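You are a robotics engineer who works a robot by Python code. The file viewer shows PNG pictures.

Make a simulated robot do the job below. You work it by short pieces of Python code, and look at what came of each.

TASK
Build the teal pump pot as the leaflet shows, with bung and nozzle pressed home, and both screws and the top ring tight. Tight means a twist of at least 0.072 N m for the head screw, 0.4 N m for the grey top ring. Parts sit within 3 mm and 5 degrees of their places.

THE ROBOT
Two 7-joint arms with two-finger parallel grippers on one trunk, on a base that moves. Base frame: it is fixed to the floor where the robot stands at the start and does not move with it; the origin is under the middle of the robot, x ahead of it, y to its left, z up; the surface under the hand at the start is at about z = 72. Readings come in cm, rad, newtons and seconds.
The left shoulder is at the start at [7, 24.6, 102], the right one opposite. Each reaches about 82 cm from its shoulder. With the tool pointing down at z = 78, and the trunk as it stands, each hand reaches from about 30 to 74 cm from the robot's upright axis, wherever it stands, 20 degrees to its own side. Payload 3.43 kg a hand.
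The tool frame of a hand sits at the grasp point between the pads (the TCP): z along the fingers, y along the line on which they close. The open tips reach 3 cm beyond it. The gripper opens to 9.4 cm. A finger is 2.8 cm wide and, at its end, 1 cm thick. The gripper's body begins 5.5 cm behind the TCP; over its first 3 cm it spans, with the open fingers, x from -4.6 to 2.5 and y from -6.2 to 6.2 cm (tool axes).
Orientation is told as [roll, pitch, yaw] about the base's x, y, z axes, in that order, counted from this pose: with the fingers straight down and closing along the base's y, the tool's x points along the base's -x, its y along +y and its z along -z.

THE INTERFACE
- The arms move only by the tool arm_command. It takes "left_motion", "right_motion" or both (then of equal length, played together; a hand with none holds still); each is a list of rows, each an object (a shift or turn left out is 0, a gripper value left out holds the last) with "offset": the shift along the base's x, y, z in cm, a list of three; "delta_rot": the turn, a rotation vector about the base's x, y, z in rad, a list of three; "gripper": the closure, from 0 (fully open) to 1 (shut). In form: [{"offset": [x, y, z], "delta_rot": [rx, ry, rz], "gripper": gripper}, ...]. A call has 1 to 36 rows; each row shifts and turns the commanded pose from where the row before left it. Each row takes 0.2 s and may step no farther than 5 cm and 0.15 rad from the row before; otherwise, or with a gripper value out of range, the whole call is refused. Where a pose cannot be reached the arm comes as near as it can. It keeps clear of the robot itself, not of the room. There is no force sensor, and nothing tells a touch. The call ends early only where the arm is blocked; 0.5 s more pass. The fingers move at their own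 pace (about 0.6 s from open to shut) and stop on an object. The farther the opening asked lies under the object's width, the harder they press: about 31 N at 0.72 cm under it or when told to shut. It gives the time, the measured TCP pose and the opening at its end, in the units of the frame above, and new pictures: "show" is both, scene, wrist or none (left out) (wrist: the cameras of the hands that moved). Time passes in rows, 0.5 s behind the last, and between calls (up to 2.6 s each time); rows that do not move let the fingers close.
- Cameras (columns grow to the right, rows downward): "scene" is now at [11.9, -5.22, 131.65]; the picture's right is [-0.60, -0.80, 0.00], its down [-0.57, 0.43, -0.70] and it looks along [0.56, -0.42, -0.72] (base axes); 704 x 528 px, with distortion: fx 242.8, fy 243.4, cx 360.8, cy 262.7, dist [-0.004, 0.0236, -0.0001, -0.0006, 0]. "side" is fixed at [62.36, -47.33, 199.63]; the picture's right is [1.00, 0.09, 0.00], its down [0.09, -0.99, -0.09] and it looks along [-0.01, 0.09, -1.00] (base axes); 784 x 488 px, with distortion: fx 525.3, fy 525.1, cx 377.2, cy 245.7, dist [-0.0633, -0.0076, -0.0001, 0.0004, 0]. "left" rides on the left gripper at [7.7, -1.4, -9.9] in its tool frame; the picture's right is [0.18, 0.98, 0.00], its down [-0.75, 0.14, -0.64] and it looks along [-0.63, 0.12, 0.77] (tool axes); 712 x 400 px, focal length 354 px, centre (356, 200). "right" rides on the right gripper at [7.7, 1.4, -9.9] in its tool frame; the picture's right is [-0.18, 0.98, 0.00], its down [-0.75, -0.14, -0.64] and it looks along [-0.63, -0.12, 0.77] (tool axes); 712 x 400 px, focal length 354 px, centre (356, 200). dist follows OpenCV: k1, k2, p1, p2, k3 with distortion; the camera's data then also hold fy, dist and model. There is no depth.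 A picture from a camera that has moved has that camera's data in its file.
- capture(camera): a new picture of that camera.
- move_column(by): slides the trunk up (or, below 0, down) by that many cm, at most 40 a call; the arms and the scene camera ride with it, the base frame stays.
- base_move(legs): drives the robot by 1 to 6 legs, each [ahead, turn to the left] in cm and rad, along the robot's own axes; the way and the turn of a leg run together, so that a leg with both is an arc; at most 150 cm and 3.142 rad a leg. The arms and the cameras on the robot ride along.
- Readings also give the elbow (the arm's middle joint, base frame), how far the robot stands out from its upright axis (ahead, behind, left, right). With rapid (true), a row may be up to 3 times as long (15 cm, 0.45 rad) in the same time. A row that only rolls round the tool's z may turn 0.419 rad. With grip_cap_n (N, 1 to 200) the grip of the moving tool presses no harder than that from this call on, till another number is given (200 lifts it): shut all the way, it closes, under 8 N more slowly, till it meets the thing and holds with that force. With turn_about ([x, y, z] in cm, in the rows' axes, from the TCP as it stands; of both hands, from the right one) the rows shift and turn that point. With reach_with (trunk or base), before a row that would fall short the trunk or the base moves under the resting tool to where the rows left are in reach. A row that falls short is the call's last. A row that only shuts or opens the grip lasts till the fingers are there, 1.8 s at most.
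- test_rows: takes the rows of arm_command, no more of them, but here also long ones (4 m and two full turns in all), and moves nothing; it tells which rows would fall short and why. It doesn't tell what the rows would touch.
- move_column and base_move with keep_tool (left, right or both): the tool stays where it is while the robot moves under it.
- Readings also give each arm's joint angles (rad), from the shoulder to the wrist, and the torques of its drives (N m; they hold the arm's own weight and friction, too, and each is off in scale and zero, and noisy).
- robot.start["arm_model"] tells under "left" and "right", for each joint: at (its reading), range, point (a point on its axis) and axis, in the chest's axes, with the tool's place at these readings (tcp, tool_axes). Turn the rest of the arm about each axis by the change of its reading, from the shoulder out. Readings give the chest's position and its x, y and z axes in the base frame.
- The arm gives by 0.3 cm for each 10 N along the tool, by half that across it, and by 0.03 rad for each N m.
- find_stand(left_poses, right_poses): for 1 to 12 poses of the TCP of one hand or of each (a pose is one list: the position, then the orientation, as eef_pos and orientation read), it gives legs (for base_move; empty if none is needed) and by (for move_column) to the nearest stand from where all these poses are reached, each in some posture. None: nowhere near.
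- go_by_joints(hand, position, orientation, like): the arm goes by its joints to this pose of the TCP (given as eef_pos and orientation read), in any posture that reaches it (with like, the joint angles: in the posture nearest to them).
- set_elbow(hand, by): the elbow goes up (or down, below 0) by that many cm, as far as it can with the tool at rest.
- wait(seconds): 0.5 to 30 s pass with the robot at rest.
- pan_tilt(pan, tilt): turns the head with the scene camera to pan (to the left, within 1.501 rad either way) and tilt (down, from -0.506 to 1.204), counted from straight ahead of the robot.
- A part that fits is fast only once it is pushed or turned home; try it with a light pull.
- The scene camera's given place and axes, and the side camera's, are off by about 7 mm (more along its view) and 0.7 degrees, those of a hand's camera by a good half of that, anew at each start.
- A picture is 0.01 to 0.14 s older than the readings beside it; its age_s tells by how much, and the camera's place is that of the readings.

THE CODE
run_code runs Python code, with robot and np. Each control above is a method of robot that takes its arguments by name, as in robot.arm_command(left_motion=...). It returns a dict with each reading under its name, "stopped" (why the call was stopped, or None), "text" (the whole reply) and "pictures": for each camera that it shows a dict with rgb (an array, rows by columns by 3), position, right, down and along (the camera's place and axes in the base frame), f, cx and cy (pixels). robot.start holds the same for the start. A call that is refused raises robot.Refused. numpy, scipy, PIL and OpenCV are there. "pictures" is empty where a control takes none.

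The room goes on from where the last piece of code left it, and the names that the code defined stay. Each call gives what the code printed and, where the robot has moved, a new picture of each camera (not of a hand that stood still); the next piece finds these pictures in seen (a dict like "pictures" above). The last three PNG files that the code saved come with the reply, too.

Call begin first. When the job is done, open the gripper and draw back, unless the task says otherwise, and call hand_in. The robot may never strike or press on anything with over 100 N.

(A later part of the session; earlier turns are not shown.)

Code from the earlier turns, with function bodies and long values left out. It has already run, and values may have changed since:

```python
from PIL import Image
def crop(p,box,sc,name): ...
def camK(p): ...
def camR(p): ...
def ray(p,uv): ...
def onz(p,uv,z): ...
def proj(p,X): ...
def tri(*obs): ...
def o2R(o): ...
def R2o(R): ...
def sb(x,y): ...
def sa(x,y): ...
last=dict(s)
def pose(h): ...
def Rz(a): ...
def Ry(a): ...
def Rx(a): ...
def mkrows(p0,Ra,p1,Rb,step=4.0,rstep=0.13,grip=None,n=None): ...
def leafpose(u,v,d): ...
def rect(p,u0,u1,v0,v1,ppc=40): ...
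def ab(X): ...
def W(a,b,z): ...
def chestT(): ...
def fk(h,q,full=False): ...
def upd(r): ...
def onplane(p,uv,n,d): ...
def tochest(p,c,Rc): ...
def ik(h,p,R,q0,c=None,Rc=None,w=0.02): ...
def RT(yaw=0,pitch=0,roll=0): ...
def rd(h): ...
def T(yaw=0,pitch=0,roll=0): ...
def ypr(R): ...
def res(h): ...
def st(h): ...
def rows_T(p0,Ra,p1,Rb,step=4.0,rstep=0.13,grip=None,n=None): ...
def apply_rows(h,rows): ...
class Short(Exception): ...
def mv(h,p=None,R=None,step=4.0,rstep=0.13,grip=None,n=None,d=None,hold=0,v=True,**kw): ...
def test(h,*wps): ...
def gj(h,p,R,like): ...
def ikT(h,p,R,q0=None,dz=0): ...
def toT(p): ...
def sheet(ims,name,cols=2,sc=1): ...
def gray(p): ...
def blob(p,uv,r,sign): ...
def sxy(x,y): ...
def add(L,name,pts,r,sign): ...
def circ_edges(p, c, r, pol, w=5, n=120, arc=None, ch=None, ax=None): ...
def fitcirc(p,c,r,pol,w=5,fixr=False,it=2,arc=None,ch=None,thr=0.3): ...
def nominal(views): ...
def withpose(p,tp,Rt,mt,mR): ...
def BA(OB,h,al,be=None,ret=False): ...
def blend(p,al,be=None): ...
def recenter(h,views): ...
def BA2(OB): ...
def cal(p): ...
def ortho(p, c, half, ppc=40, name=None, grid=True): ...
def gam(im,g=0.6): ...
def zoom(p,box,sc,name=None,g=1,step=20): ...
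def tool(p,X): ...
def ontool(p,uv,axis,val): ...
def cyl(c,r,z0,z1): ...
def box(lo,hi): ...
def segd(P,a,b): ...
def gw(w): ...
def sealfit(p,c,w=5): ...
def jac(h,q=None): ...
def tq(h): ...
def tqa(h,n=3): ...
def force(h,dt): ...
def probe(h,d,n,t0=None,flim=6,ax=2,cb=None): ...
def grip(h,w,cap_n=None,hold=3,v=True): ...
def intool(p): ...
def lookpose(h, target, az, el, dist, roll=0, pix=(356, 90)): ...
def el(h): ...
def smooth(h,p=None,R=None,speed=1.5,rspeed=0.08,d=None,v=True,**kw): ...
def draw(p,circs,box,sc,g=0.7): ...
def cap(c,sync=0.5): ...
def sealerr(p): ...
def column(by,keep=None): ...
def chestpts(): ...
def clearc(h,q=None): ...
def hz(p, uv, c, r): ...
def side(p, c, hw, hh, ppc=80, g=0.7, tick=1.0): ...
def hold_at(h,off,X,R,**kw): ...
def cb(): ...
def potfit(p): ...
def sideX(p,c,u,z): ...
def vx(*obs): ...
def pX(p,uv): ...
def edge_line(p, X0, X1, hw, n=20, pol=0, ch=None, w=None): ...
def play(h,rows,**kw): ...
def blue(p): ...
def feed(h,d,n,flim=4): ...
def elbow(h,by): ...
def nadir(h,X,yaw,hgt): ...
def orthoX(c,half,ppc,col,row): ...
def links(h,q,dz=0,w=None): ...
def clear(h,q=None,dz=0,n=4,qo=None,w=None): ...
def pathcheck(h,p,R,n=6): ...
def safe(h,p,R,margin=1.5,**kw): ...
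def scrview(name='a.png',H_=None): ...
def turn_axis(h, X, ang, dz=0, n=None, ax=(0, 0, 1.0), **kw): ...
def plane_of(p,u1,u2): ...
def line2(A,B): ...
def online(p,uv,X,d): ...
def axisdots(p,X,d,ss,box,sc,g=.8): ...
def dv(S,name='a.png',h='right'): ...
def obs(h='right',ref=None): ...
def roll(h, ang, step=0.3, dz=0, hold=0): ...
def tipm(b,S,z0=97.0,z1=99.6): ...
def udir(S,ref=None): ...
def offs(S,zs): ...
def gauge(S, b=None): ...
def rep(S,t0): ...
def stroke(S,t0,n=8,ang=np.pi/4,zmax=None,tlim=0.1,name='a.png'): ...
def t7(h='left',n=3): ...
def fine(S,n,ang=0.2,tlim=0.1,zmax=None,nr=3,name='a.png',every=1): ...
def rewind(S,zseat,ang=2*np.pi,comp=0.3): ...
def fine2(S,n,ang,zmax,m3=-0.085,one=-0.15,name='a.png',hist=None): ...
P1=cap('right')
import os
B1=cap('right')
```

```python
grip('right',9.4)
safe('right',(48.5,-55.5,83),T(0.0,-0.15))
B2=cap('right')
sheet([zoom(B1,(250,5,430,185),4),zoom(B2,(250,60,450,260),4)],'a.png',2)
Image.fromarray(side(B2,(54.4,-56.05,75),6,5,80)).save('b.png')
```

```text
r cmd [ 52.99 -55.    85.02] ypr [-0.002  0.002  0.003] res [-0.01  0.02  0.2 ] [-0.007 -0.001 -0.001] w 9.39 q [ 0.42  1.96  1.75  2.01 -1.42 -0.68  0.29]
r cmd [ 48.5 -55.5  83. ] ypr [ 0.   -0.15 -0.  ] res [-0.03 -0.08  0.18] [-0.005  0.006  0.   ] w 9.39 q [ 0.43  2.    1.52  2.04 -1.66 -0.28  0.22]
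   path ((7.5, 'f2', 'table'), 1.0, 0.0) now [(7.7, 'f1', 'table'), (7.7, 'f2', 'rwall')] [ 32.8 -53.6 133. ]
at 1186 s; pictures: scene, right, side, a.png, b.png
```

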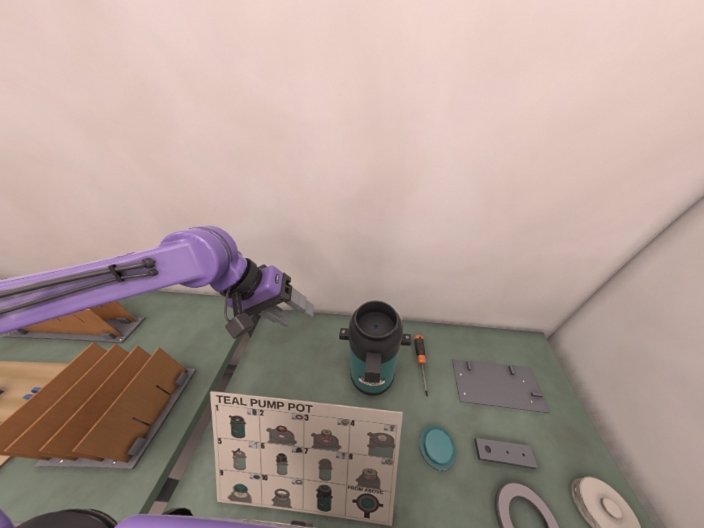

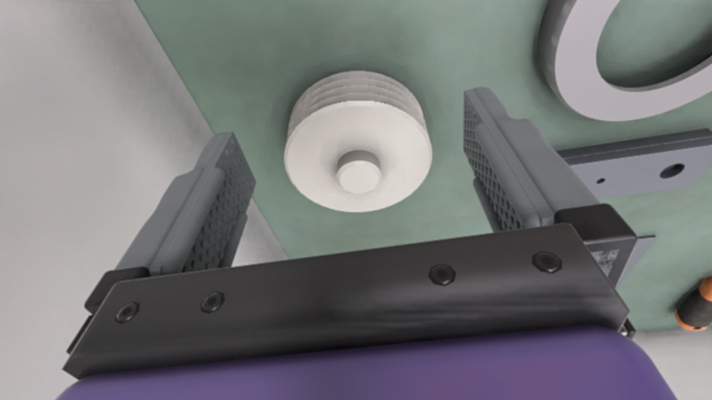

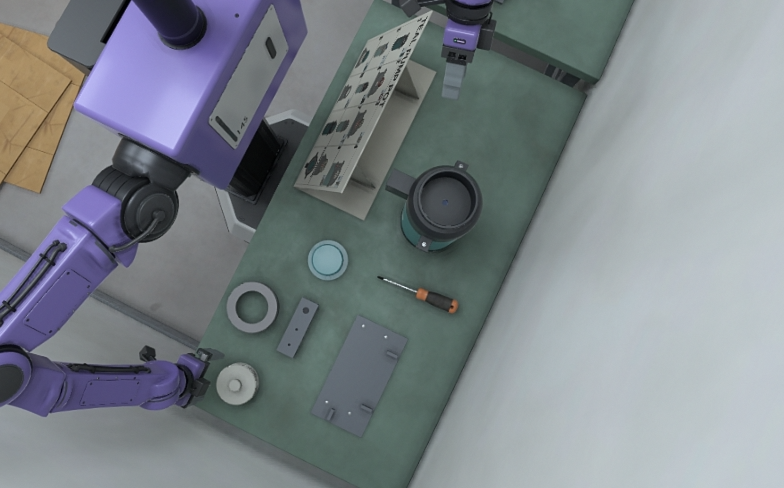

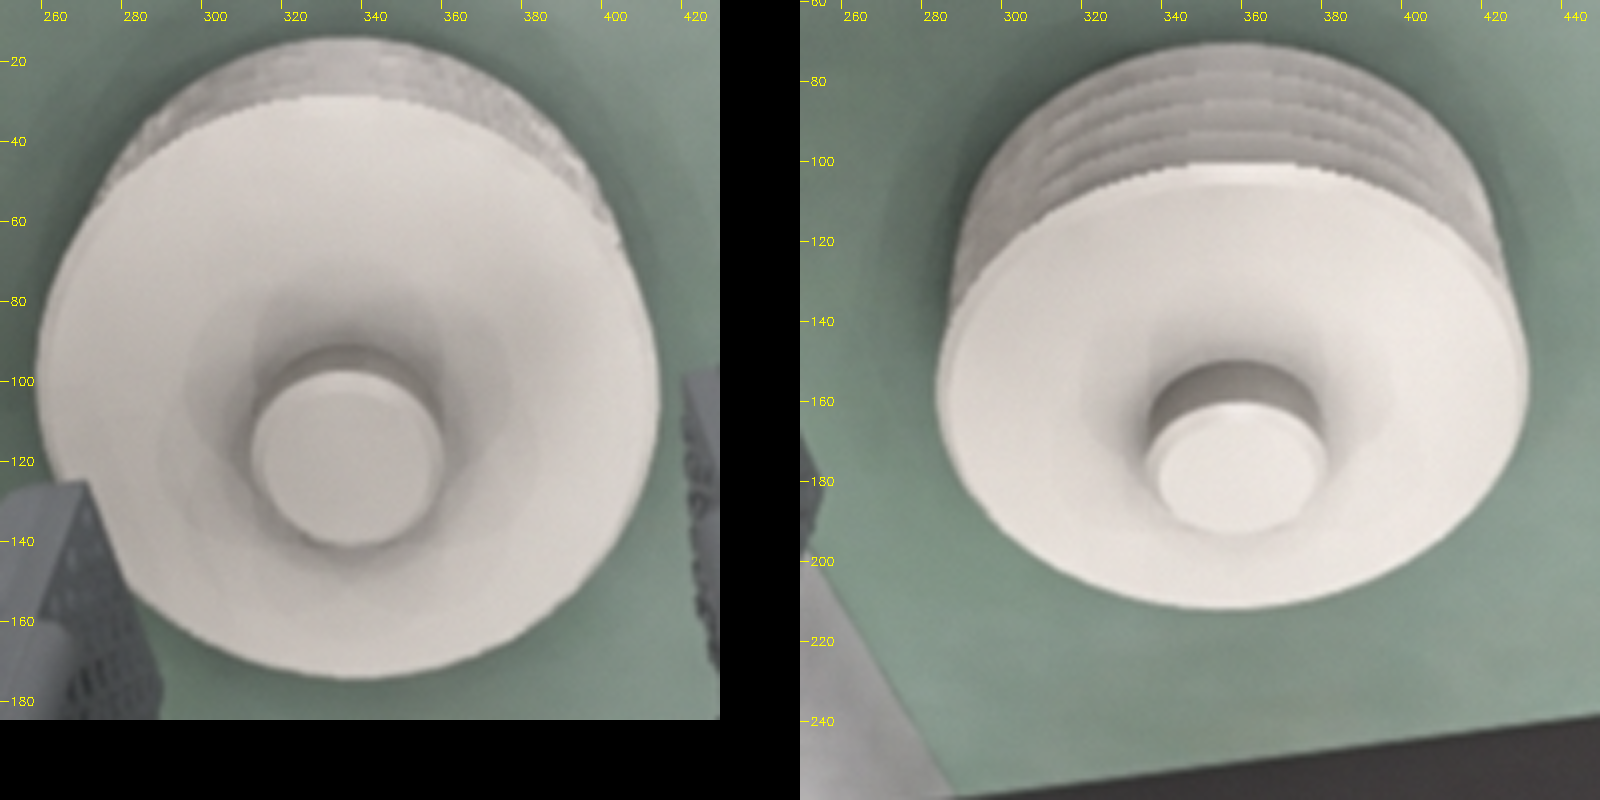

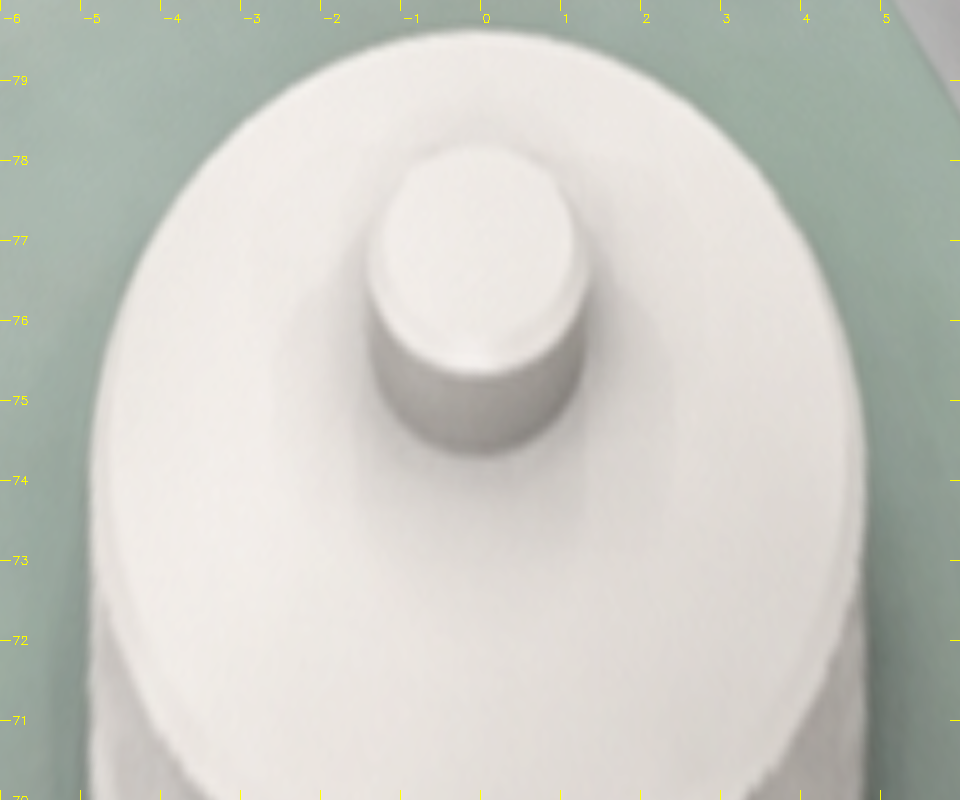

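```python
K,e=tri((B1,(336.5,120.5)),(B2,(359,178.5))); print('knob top',K,e)
print('knob base near',onplane(B2,(359,149.5),K-[1.35,0,0],[1,0,0]) if False else '')
for z in [75.2,75.5,75.8]:
    print(z,[ (np.round(r[0],2),round(r[1],2),round(r[2],3)) for r in (fitcirc(p,[54.3,-56.03,z],4.65,-1,w=5) for p in (B1,B2))])
for p in (B1,B2):
    print(fitcirc(p,[54.3,-56.03,72.1],4.65,-1,w=5,fixr=True,arc=(2.2,4.1)) )
```

```text
knob top [ 54.481 -56.047  76.922] [array([ 0.6, -0.1]), array([-0.5,  0.1])]
knob base near 
75.2 [(array([ 54.72, -56.15,  75.2 ]), np.float64(4.73), np.float64(0.009)), (array([ 54.88, -56.09,  75.2 ]), np.float64(4.76), np.float64(0.01))]
75.5 [(array([ 54.58, -56.11,  75.5 ]), np.float64(4.66), np.float64(0.009)), (array([ 54.61, -56.05,  75.5 ]), np.float64(4.67), np.float64(0.011))]
75.8 [(array([ 54.44, -56.07,  75.8 ]), np.float64(4.59), np.float64(0.008)), (array([ 54.34, -56.01,  75.8 ]), np.float64(4.59), np.float64(0.01))]
(array([ 54.621, -56.131,  72.1  ]), 4.65, np.float64(0.005284496574136988), 120)
(array([ 54.68 , -56.065,  72.1  ]), 4.65, np.float64(0.006164656544263014), 120)
at 1186 s; pictures: none, as the robot has not moved
```

```python
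BC=np.array([54.56,-56.08,75.7])
grip('right',4.2)
safe('right',(BC[0],BC[1],82.5),T(0))
cap('right',0.8)
smooth('right',(BC[0],BC[1],79.6),T(0),speed=1)
b=cap('right',0.8)
print(tool(b,BC))
t0=tqa('right',3).mean(0)
F=probe('right',[0,0,-0.15],5,t0=t0,flim=3)
b=cap('right',0)
Image.fromarray(draw(b,[(BC+[0,0,1.2],1.2,(255,0,0)),(BC,1.35,(0,255,0)),(BC-[0,0,.15],4.66,(0,0,255))],(220,20,480,260),4,g=1)).save('a.png')
```

```text
r cmd [ 48.51 -55.51  83.06] ypr [ 0.    -0.147 -0.003] res [-0.03 -0.07  0.12] [-0.002  0.003 -0.002] w 4.25 q [ 0.43  2.    1.52  2.04 -1.66 -0.28  0.22]
r cmd [ 54.56 -56.08  82.5 ] ypr [ 0. -0.  0.] res [-0.05  0.05 -0.09] [ 0.004  0.002 -0.   ] w 4.25 q [ 0.45  1.84  1.73  1.89 -1.42 -0.7   0.26]
   path ((7.0, 'f2', 'table'), 1.0, 0.0) now [(7.0, 'f2', 'table'), (7.0, 'f1', 'table')] [ 35.5 -54.8 129.1]
r cmd [ 54.56 -56.08  79.6 ] ypr [-0.  0.  0.] res [ 0.06 -0.01  0.05] [ 0.002  0.002 -0.   ] w 4.25 q [ 0.45  1.76  1.7   1.81 -1.46 -0.66  0.27]
[ 0.017 -0.016  3.985]
[ 54.58 -56.07  79.52] res [ 0.02 -0.    0.05] F [ 0.6 -0.7 -3.1] [-0.42 -0.56 -0.21 -0.44 -0.02  0.07  0.  ]
at 1191 s; pictures: scene, right, side, a.png
```

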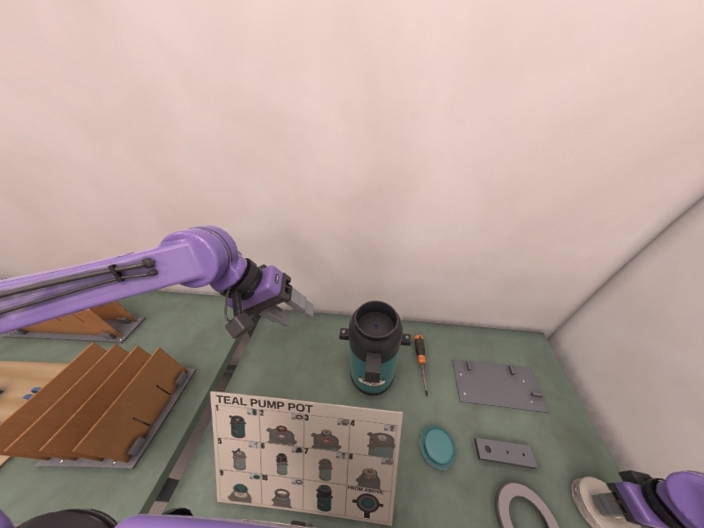

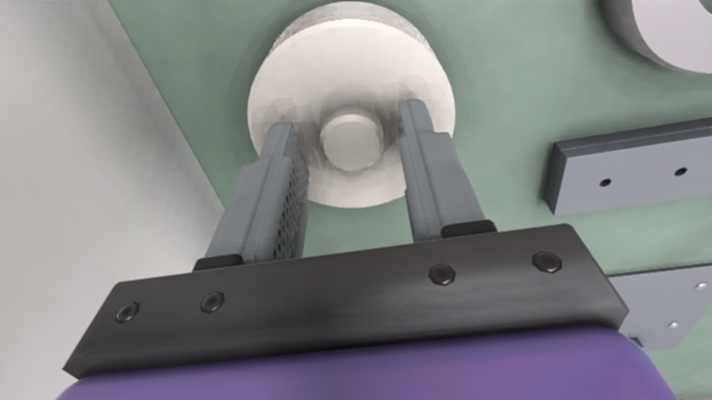

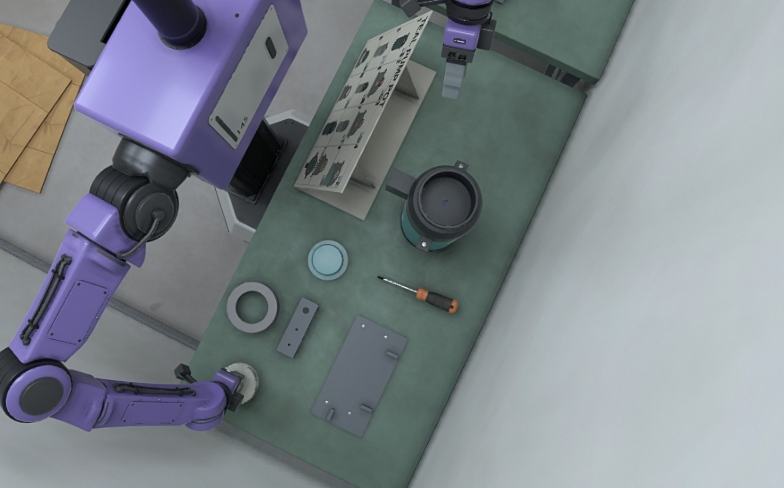

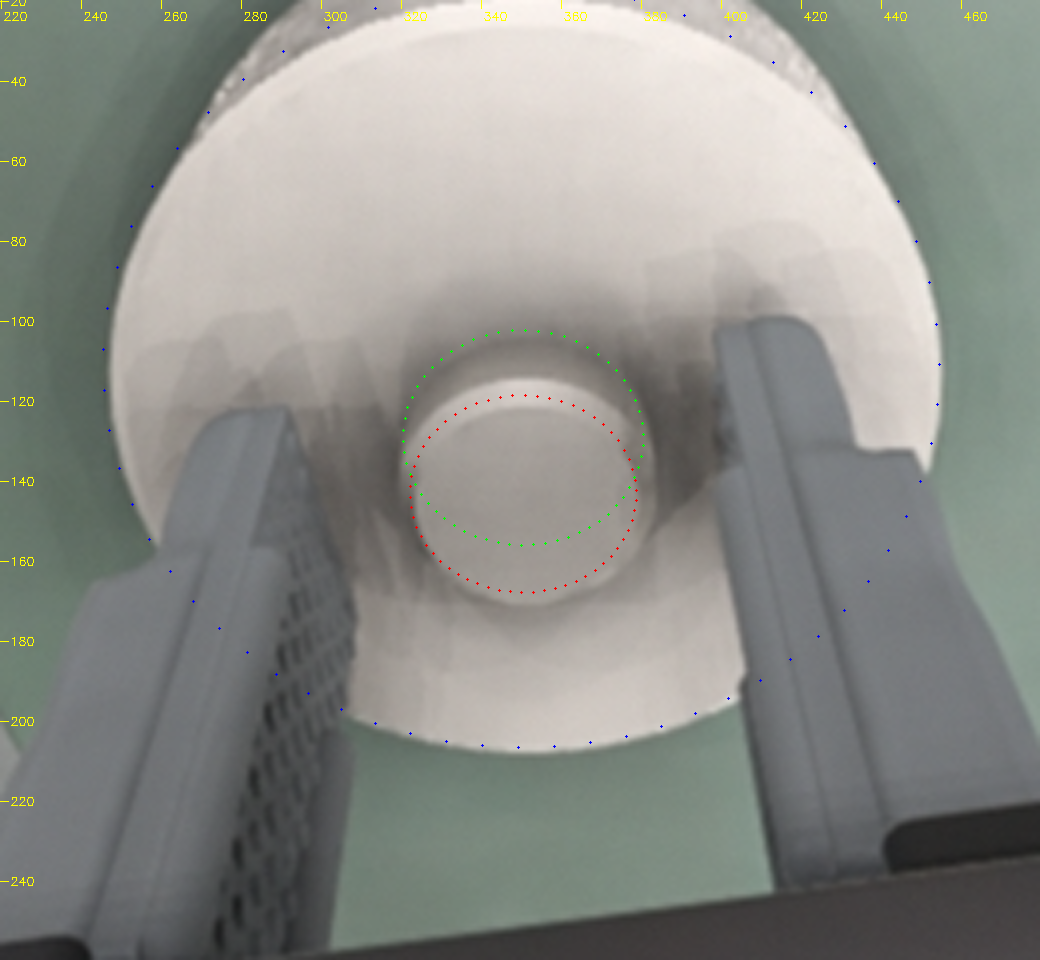

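```python
mv('right',d=[0.04,0.06,0],v=False)
grip('right',3.4)
F=probe('right',[0,0,-0.12],8,t0=t0,flim=7)
```

```text
r cmd [ 54.62 -56.01  79.52] ypr [-0.001  0.002  0.002] res [ 0.1  -0.01  0.1 ] [-0.009 -0.001 -0.   ] w 3.44 q [ 0.45  1.76  1.7   1.82 -1.48 -0.66  0.29]
[ 54.62 -56.01  79.4 ] res [-0.11  0.04  0.09] F [ 0.5 -0.4 -3.5] [-0.4  -0.86 -0.32 -0.12 -0.06  0.06 -0.02] 
[ 54.62 -56.01  79.28] res [-0.09 -0.07  0.02] F [ 0.8 -0.4 -2.6] [ 0.15 -0.7  -0.14 -0.25 -0.05  0.06  0.02] 
[ 54.62 -56.01  79.16] res [-0.1  -0.    0.03] F [ 0.7 -0.6 -2.5] [ 0.05 -0.64 -0.12 -0.34 -0.05  0.02  0.05] 
[ 54.62 -56.01  79.04] res [-0.05 -0.07  0.02] F [ 0.7 -0.6 -2.3] [ 0.08 -0.51 -0.15 -0.36 -0.04  0.05  0.05] 
[ 54.62 -56.01  78.92] res [-0.12 -0.06  0.05] F [ 0.6 -0.3 -2.2] [-0.   -0.64 -0.08 -0.17 -0.05  0.02  0.02] 
[ 54.62 -56.01  78.8 ] res [ 0.02 -0.22  0.07] F [ 0.6 -0.3 -2.3] [-0.02 -0.64 -0.13 -0.2  -0.01  0.06 -0.02] 
[ 54.62 -56.01  78.68] res [-0.12 -0.11 -0.09] F [-0.   0.2 -1. ] [-0.04 -0.44 -0.27 -0.02  0.08 -0.01 -0.09] 
[ 54.62 -56.01  78.56] res [-0.13 -0.11  0.03] F [ 0.8 -0.2 -4.3] [ 0.05 -1.23 -0.72 -0.27  0.08  0.11  0.02]
at 1196 s; pictures: scene, right, side
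```

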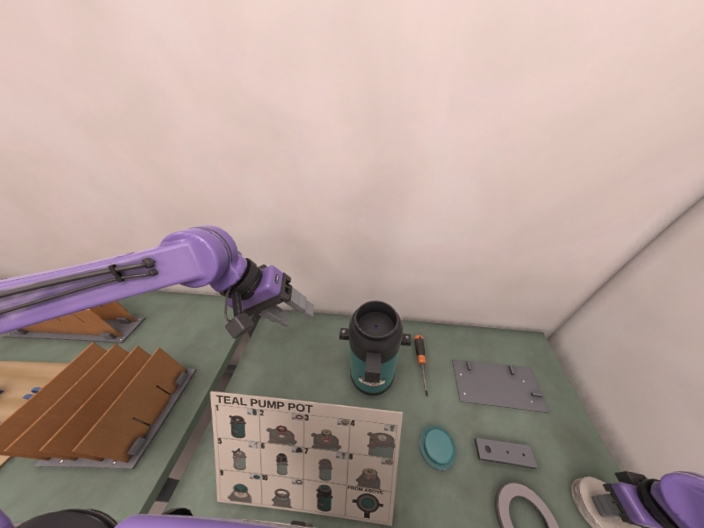

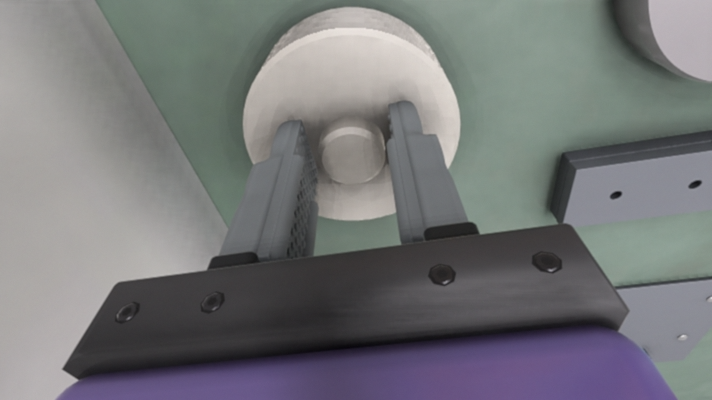

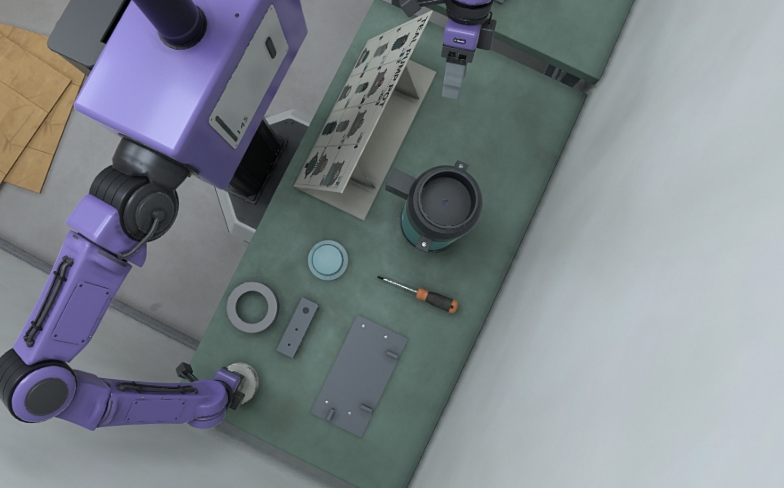

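```python
mv('right',d=[0,0,0.14],v=False)
grip('right',0,cap_n=20,hold=7)
b0=cap('right',0)
smooth('right',d=[0,0,2],speed=0.6)
b=cap('right')
def inhand(p,z,r,pol=-1,arc=None,c=(0,0),w=5,fixr=False):
    q=intool(p); return fitcirc(q,[c[0],c[1],z],r,pol,w=w,arc=arc,fixr=fixr)
print(inhand(b0,-3.25,4.66),inhand(b,-3.25,4.66))
sheet([zoom(b0,(220,0,480,260),3),zoom(b,(220,0,480,260),3)],'a.png',2)
```

```text
r cmd [ 54.62 -56.01  78.7 ] ypr [-0.001  0.002  0.002] res [-0.14 -0.12 -0.09] [-0.008 -0.002 -0.001] w 2.58 q [ 0.45  1.73  1.68  1.79 -1.5  -0.65  0.29]
r cmd [ 54.62 -56.01  80.7 ] ypr [-0.001  0.002  0.002] res [-0.11 -0.06  0.02] [-0.008 -0.002 -0.001] w 2.58 q [ 0.47  1.79  1.69  1.85 -1.47 -0.68  0.29]
(array([ 0.237,  0.003, -3.25 ]), np.float64(4.693922888030179), np.float64(0.0054847606339372135), 85) (array([ 0.237,  0.002, -3.25 ]), np.float64(4.693100222249626), np.float64(0.005015597631508051), 85)
at 1200 s; pictures: scene, right, side, a.png
```

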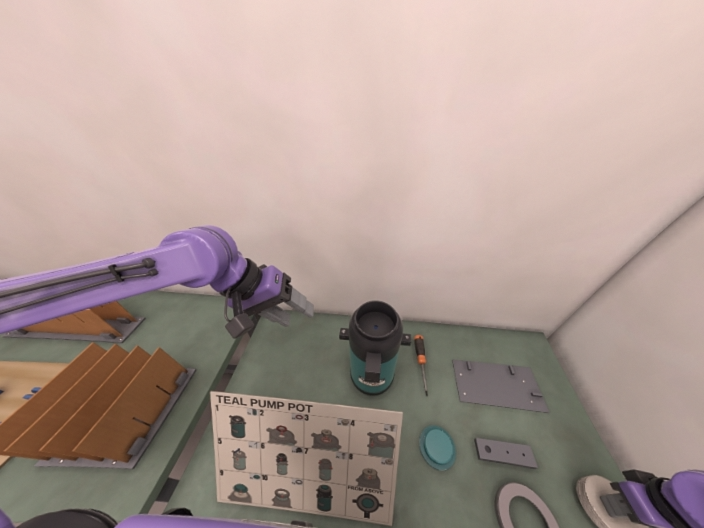

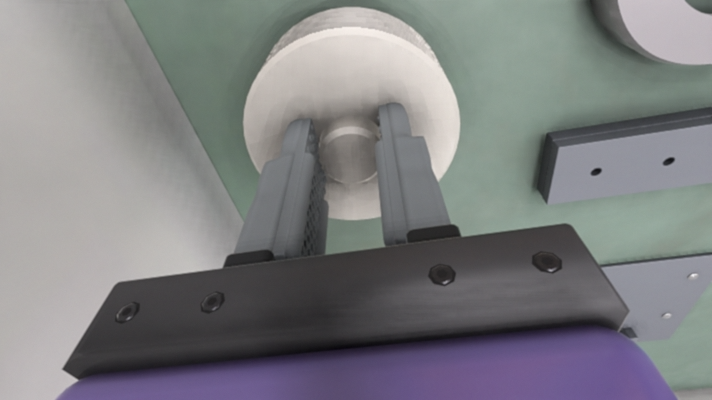

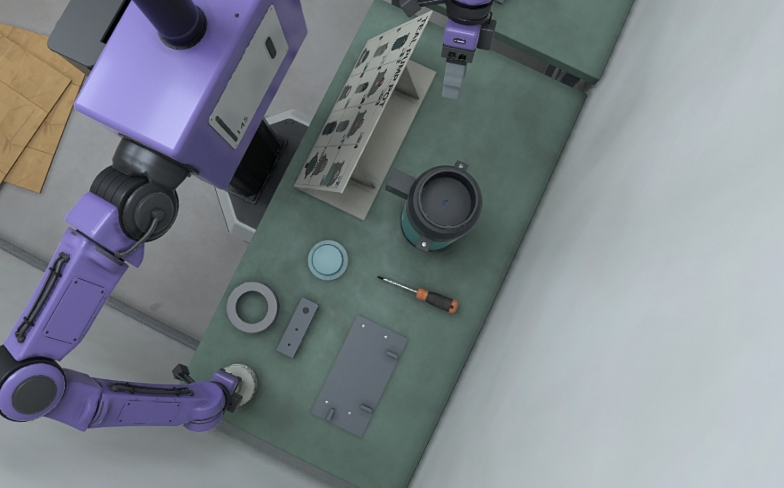

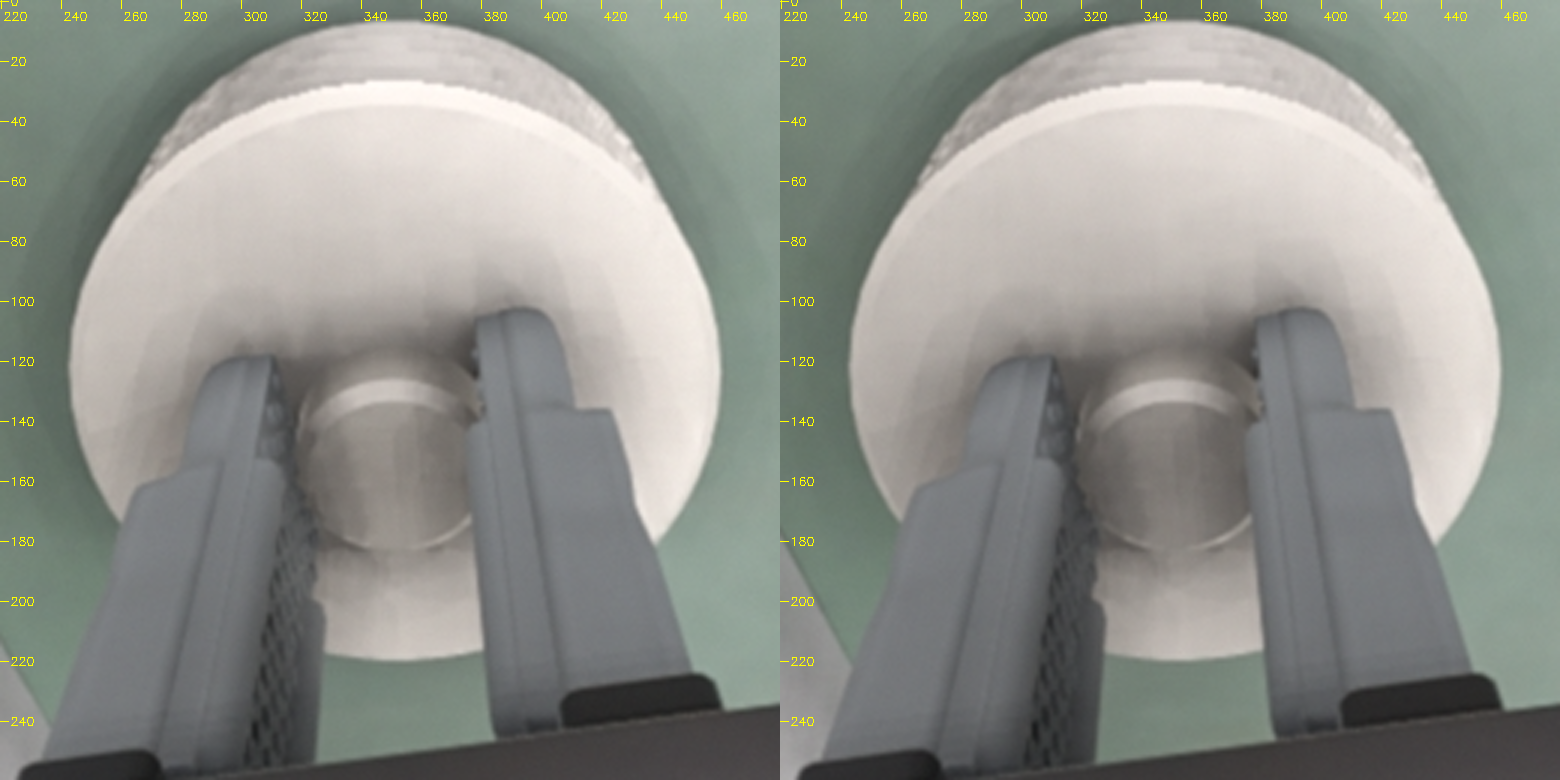

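```python
smooth('right',d=[2,4,8],speed=2.5)
grip('left',9.4)
safe('left',(78.5,1.5,115),T(-1.57))
a=cap('left'); NK=[a]
r1=fitcirc(a,[79.22,-1.1,103.8],5.14,0,w=4); print(r1)
safe('left',(78.5,12,110),T(-1.57,-0.15))
a=cap('left'); NK.append(a)
for z in [103.6,103.8,104.0]:
    print(z,[(np.round(r[0],2),round(r[1],2),round(r[2],3)) for r in (fitcirc(p,[79.22,-1.1,z],5.14,1,w=4) for p in NK)])
sheet([draw(p,[([79.22,-1.1,103.8],5.14,(255,0,0)),([79.22,-1.1,103.8],5.55,(0,255,0))],(200,0,520,260),3,g=.6) for p in NK],'a.png',2)
```

```text
r cmd [ 56.59 -52.05  88.71] ypr [-0.001  0.001 -0.002] res [-0.01 -0.02  0.07] [-0.004 -0.001 -0.001] w 2.58 q [ 0.48  1.98  1.86  2.11 -1.4  -0.86  0.44]
l cmd [ 71.  16. 116.] ypr [ 0.2 -0.1 -0.5] res [0.06 0.02 0.09] [ 0.001 -0.001 -0.002] w 9.36 q [ 2.58  1.23  0.8   2.29 -0.74 -1.23  1.4 ]
l cmd [ 78.5   1.5 115. ] ypr [-1.57 -0.    0.  ] res [ 0.01 -0.16 -0.05] [ 0.005  0.001 -0.006] w 9.36 q [ 2.12  0.34  1.19  1.61 -0.54 -1.68  0.06]
   path ((7.6, 'f1', 'pot'), 0.83, 0.0) now [(7.6, 'f1', 'pot'), (7.6, 'f2', 'pot')] [ 61.9  30.3 138.3]
(array([ 79.316,  -1.152, 103.8  ]), np.float64(5.1589655551720215), np.float64(0.005251315006491897), 120)
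l cmd [ 78.5  12.  110. ] ypr [-1.57 -0.15 -0.  ] res [ 0.04  0.21 -0.15] [-0.003 -0.     0.007] w 9.36 q [ 2.02  0.77  1.17  1.86 -0.76 -1.52 -0.14]
   path ((5.8, 'f1', 'pot'), 0.5, 0.0) now [(7.4, 'f1', 'pot'), (7.8, 'f2', 'pot')] [ 58.2  41.5 133.3]
103.6 [(array([ 79.34,  -1.25, 103.6 ]), np.float64(5.21), np.float64(0.005)), (array([ 79.4 ,  -1.77, 103.6 ]), np.float64(5.25), np.float64(0.008))]
103.8 [(array([ 79.32,  -1.15, 103.8 ]), np.float64(5.16), np.float64(0.005)), (array([ 79.37,  -1.46, 103.8 ]), np.float64(5.18), np.float64(0.007))]
104.0 [(array([ 79.3 ,  -1.05, 104.  ]), np.float64(5.11), np.float64(0.005)), (array([ 79.34,  -1.15, 104.  ]), np.float64(5.11), np.float64(0.007))]
at 1207 s; pictures: scene, right, left, side, a.png
```

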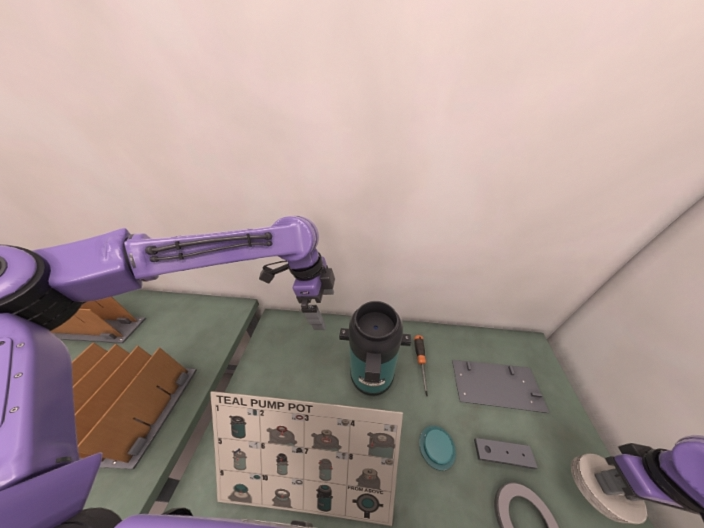

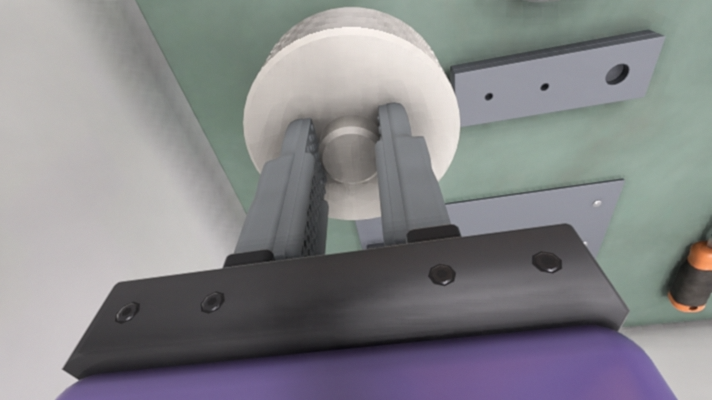

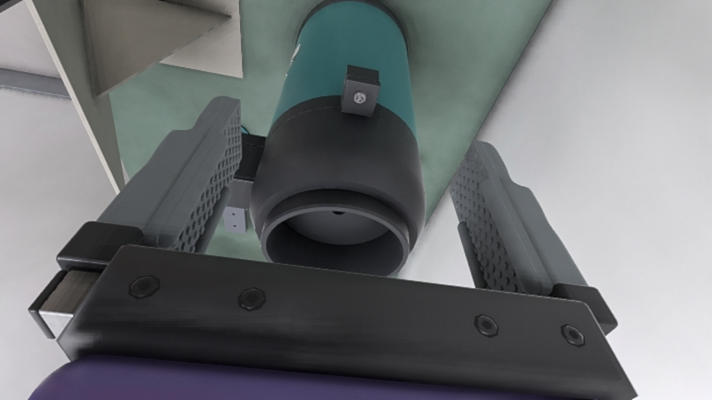

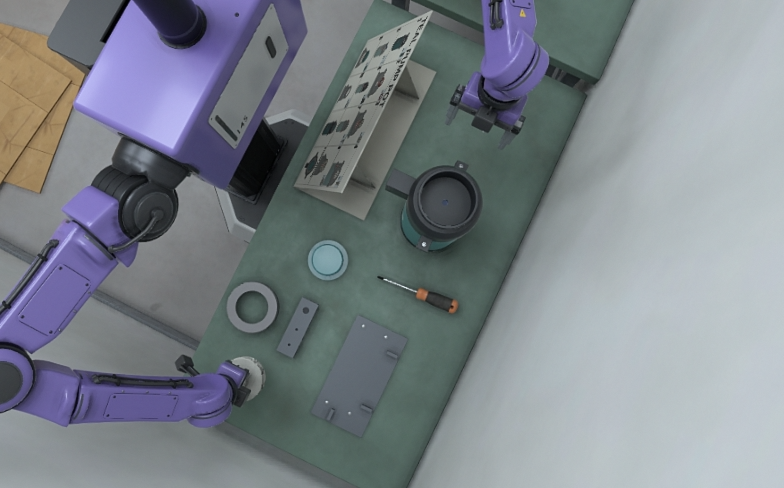

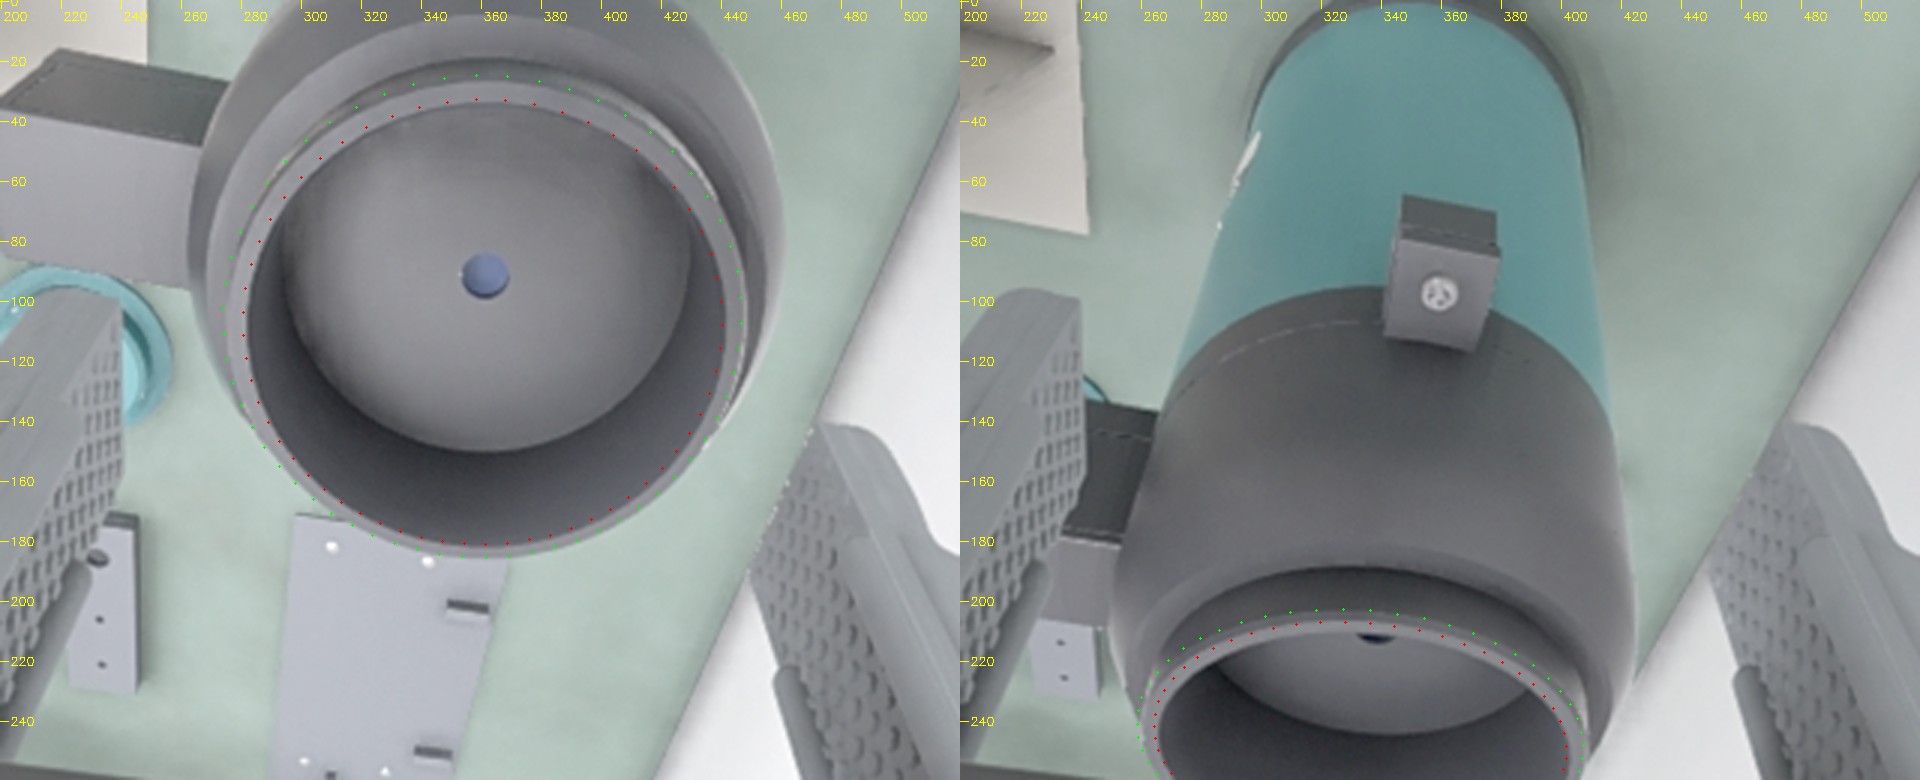

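```python
NC=np.array([79.28,-1.1,103.9]); bo=np.array([-0.18,0,6.65])
safe('left',(79.3,13.5,108),T(-1.57,-0.42))
safe('right',(66,-38,98),T(0.4))
print(el('right'))
safe('right',(74,-20,113),T(0.9))
Rb=T(1.2)
safe('right',NC+[0,0,3.3]-Rb@bo,Rb)
a=cap('left'); b=cap('right')
Image.fromarray(side(a,NC+[0,0,1],8,6,70)).save('a.png')
```

```text
l cmd [ 79.3  13.5 108. ] ypr [-1.57 -0.42 -0.  ] res [0.03 0.11 0.13] [-0.004 -0.007 -0.004] w 9.36 q [ 1.87  0.96  1.25  1.87 -0.77 -1.33 -0.4 ]
   path ((7.3, 'f1', 'pot'), 0.17, 0.0) now [(7.4, 'f2', 'pot'), (7.5, 'f1', 'pot')] [ 55.9  45.4 129.3]
r cmd [ 66. -38.  98.] ypr [0.4 0.  0. ] res [ 0.2   0.06 -0.01] [-0.     0.001  0.005] w 2.58 q [ 0.58  1.66  2.3   2.27 -1.22 -1.58  0.71]
   path ((9.0, 'upper', 'rwall'), 1.0, 0.0) now [(8.9, 'upper', 'rwall'), (10.1, 'fore', 'rwall')] [ 38.6 -55.2 125.4]
[ 38.6 -55.2 125.4]
r cmd [ 74. -20. 113.] ypr [0.9 0.  0. ] res [-0.2  -0.12 -0.08] [ 0.002 -0.005  0.004] w 2.58 q [ 1.38  0.91  2.01  2.05 -0.65 -2.39  1.11]
   path ((9.1, 'upper', 'rwall'), 0.17, 0.0) now [(13.6, 'f1', 'pot'), (14.7, 'f2', 'pot')] [ 56.8 -47.  121.7]
r cmd [ 79.21  -1.27 113.85] ypr [ 1.2  0.  -0. ] res [-0.28  0.05 -0.  ] [ 0.006 -0.004 -0.002] w 2.58 q [ 1.49  0.26  1.92  1.53 -0.74 -2.42  0.97]
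   path ((6.2, 'f1', 'pot'), 0.67, 0.0) now [(6.5, 'f2', 'pot'), (6.5, 'f1', 'pot')] [ 66.  -30.4 122.5]
at 1213 s; pictures: scene, right, left, side, a.png
```

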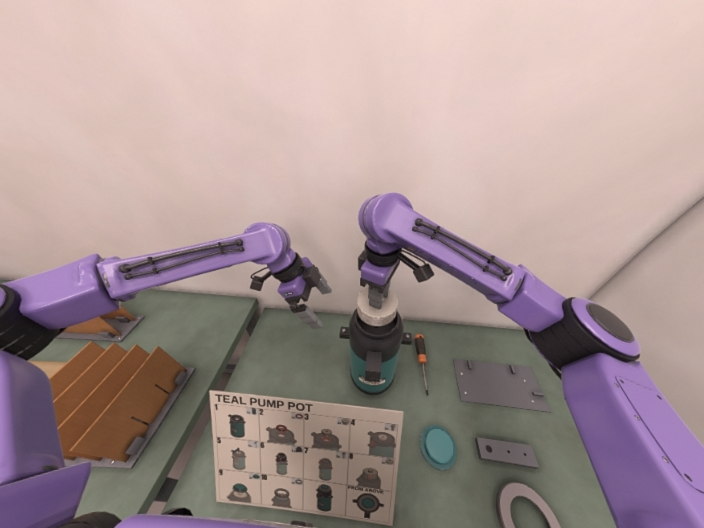

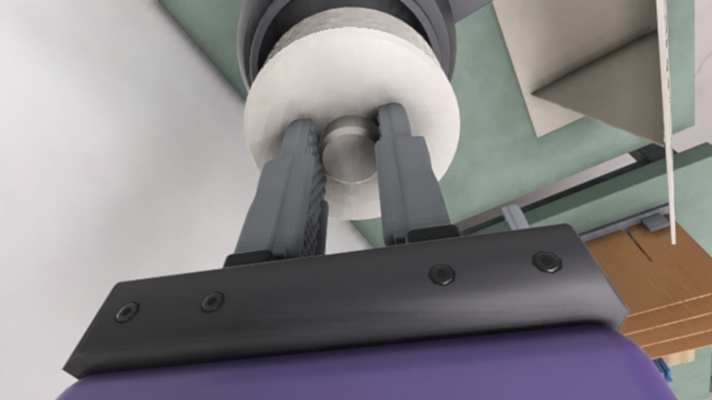

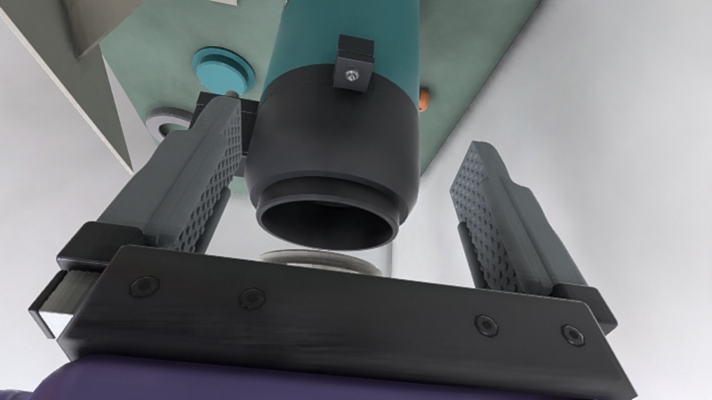

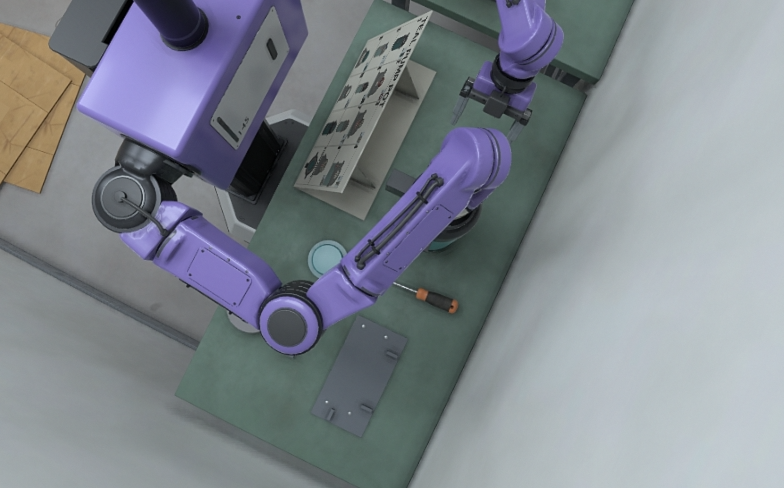

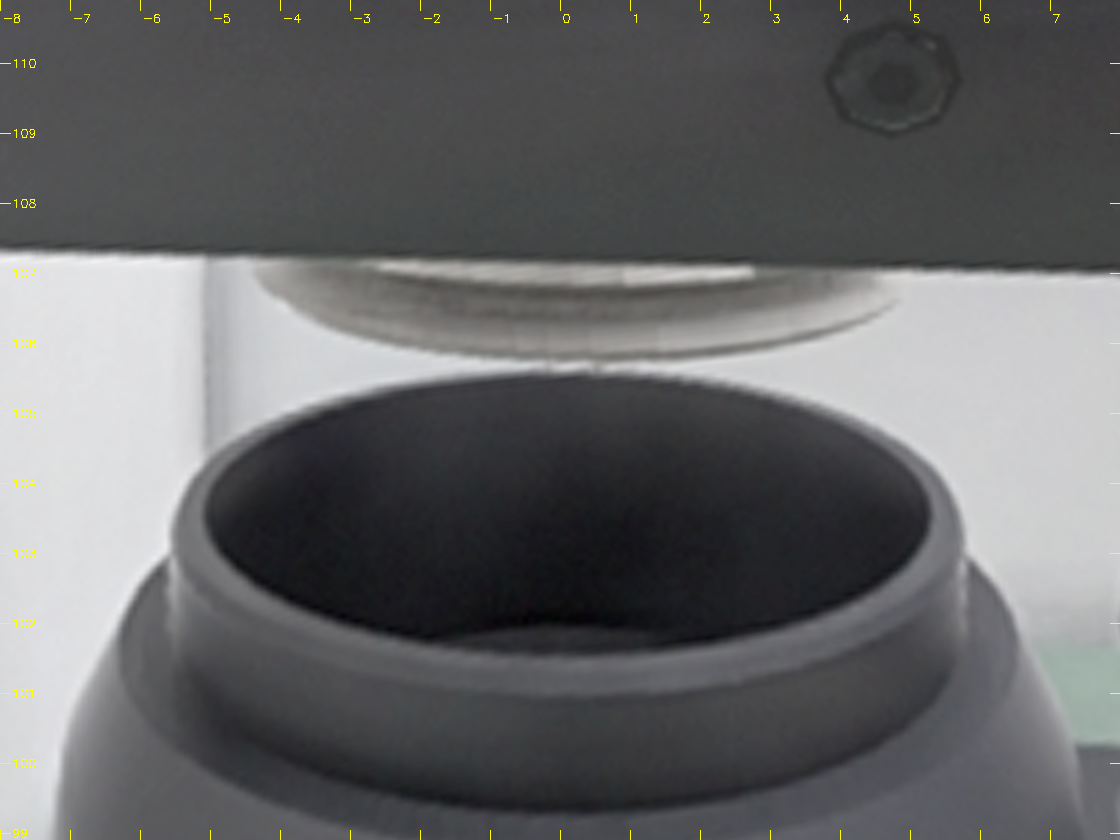

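```python
elbow('right',14)
b=cap('right',0.8)
smooth('right',NC+[0,0,0.4]-Rb@bo,Rb,speed=1)
a=cap('left',0); b=cap('right')
r=fitcirc(b,NC,5.14,1,w=5,fixr=True,arc=(-2.9,-1.0)); print(r, tool(b,r[0]))
sheet([side(a,NC+[0,0,0.5],7,3.5,70),draw(b,[(NC,5.14,(255,0,0)),(b['tp']+b['tR']@bo,4.66,(0,255,0))],(220,0,480,160),4,g=.7)],'a.png',1)
```

```text
r cmd [ 79.    -1.29 113.87] ypr [ 1.199 -0.003 -0.001] res [-0.1   0.11 -0.  ] [ 0.003 -0.003 -0.001] w 2.58 q [ 2.05  0.26  1.25  1.53 -0.58 -1.7   0.48]
[ 63.1 -30.8 136.5]
r cmd [ 79.21  -1.27 110.95] ypr [1.2 0.  0. ] res [ 0.31 -0.03 -0.03] [-0.004 -0.002  0.007] w 2.58 q [ 2.01  0.25  1.22  1.53 -0.64 -1.65  0.45]
(array([ 79.386,  -1.224, 103.9  ]), 5.14, np.float64(0.0036366300848147404), 61) [-0.034  0.198  6.985]
at 1216 s; pictures: scene, right, side, a.png
```

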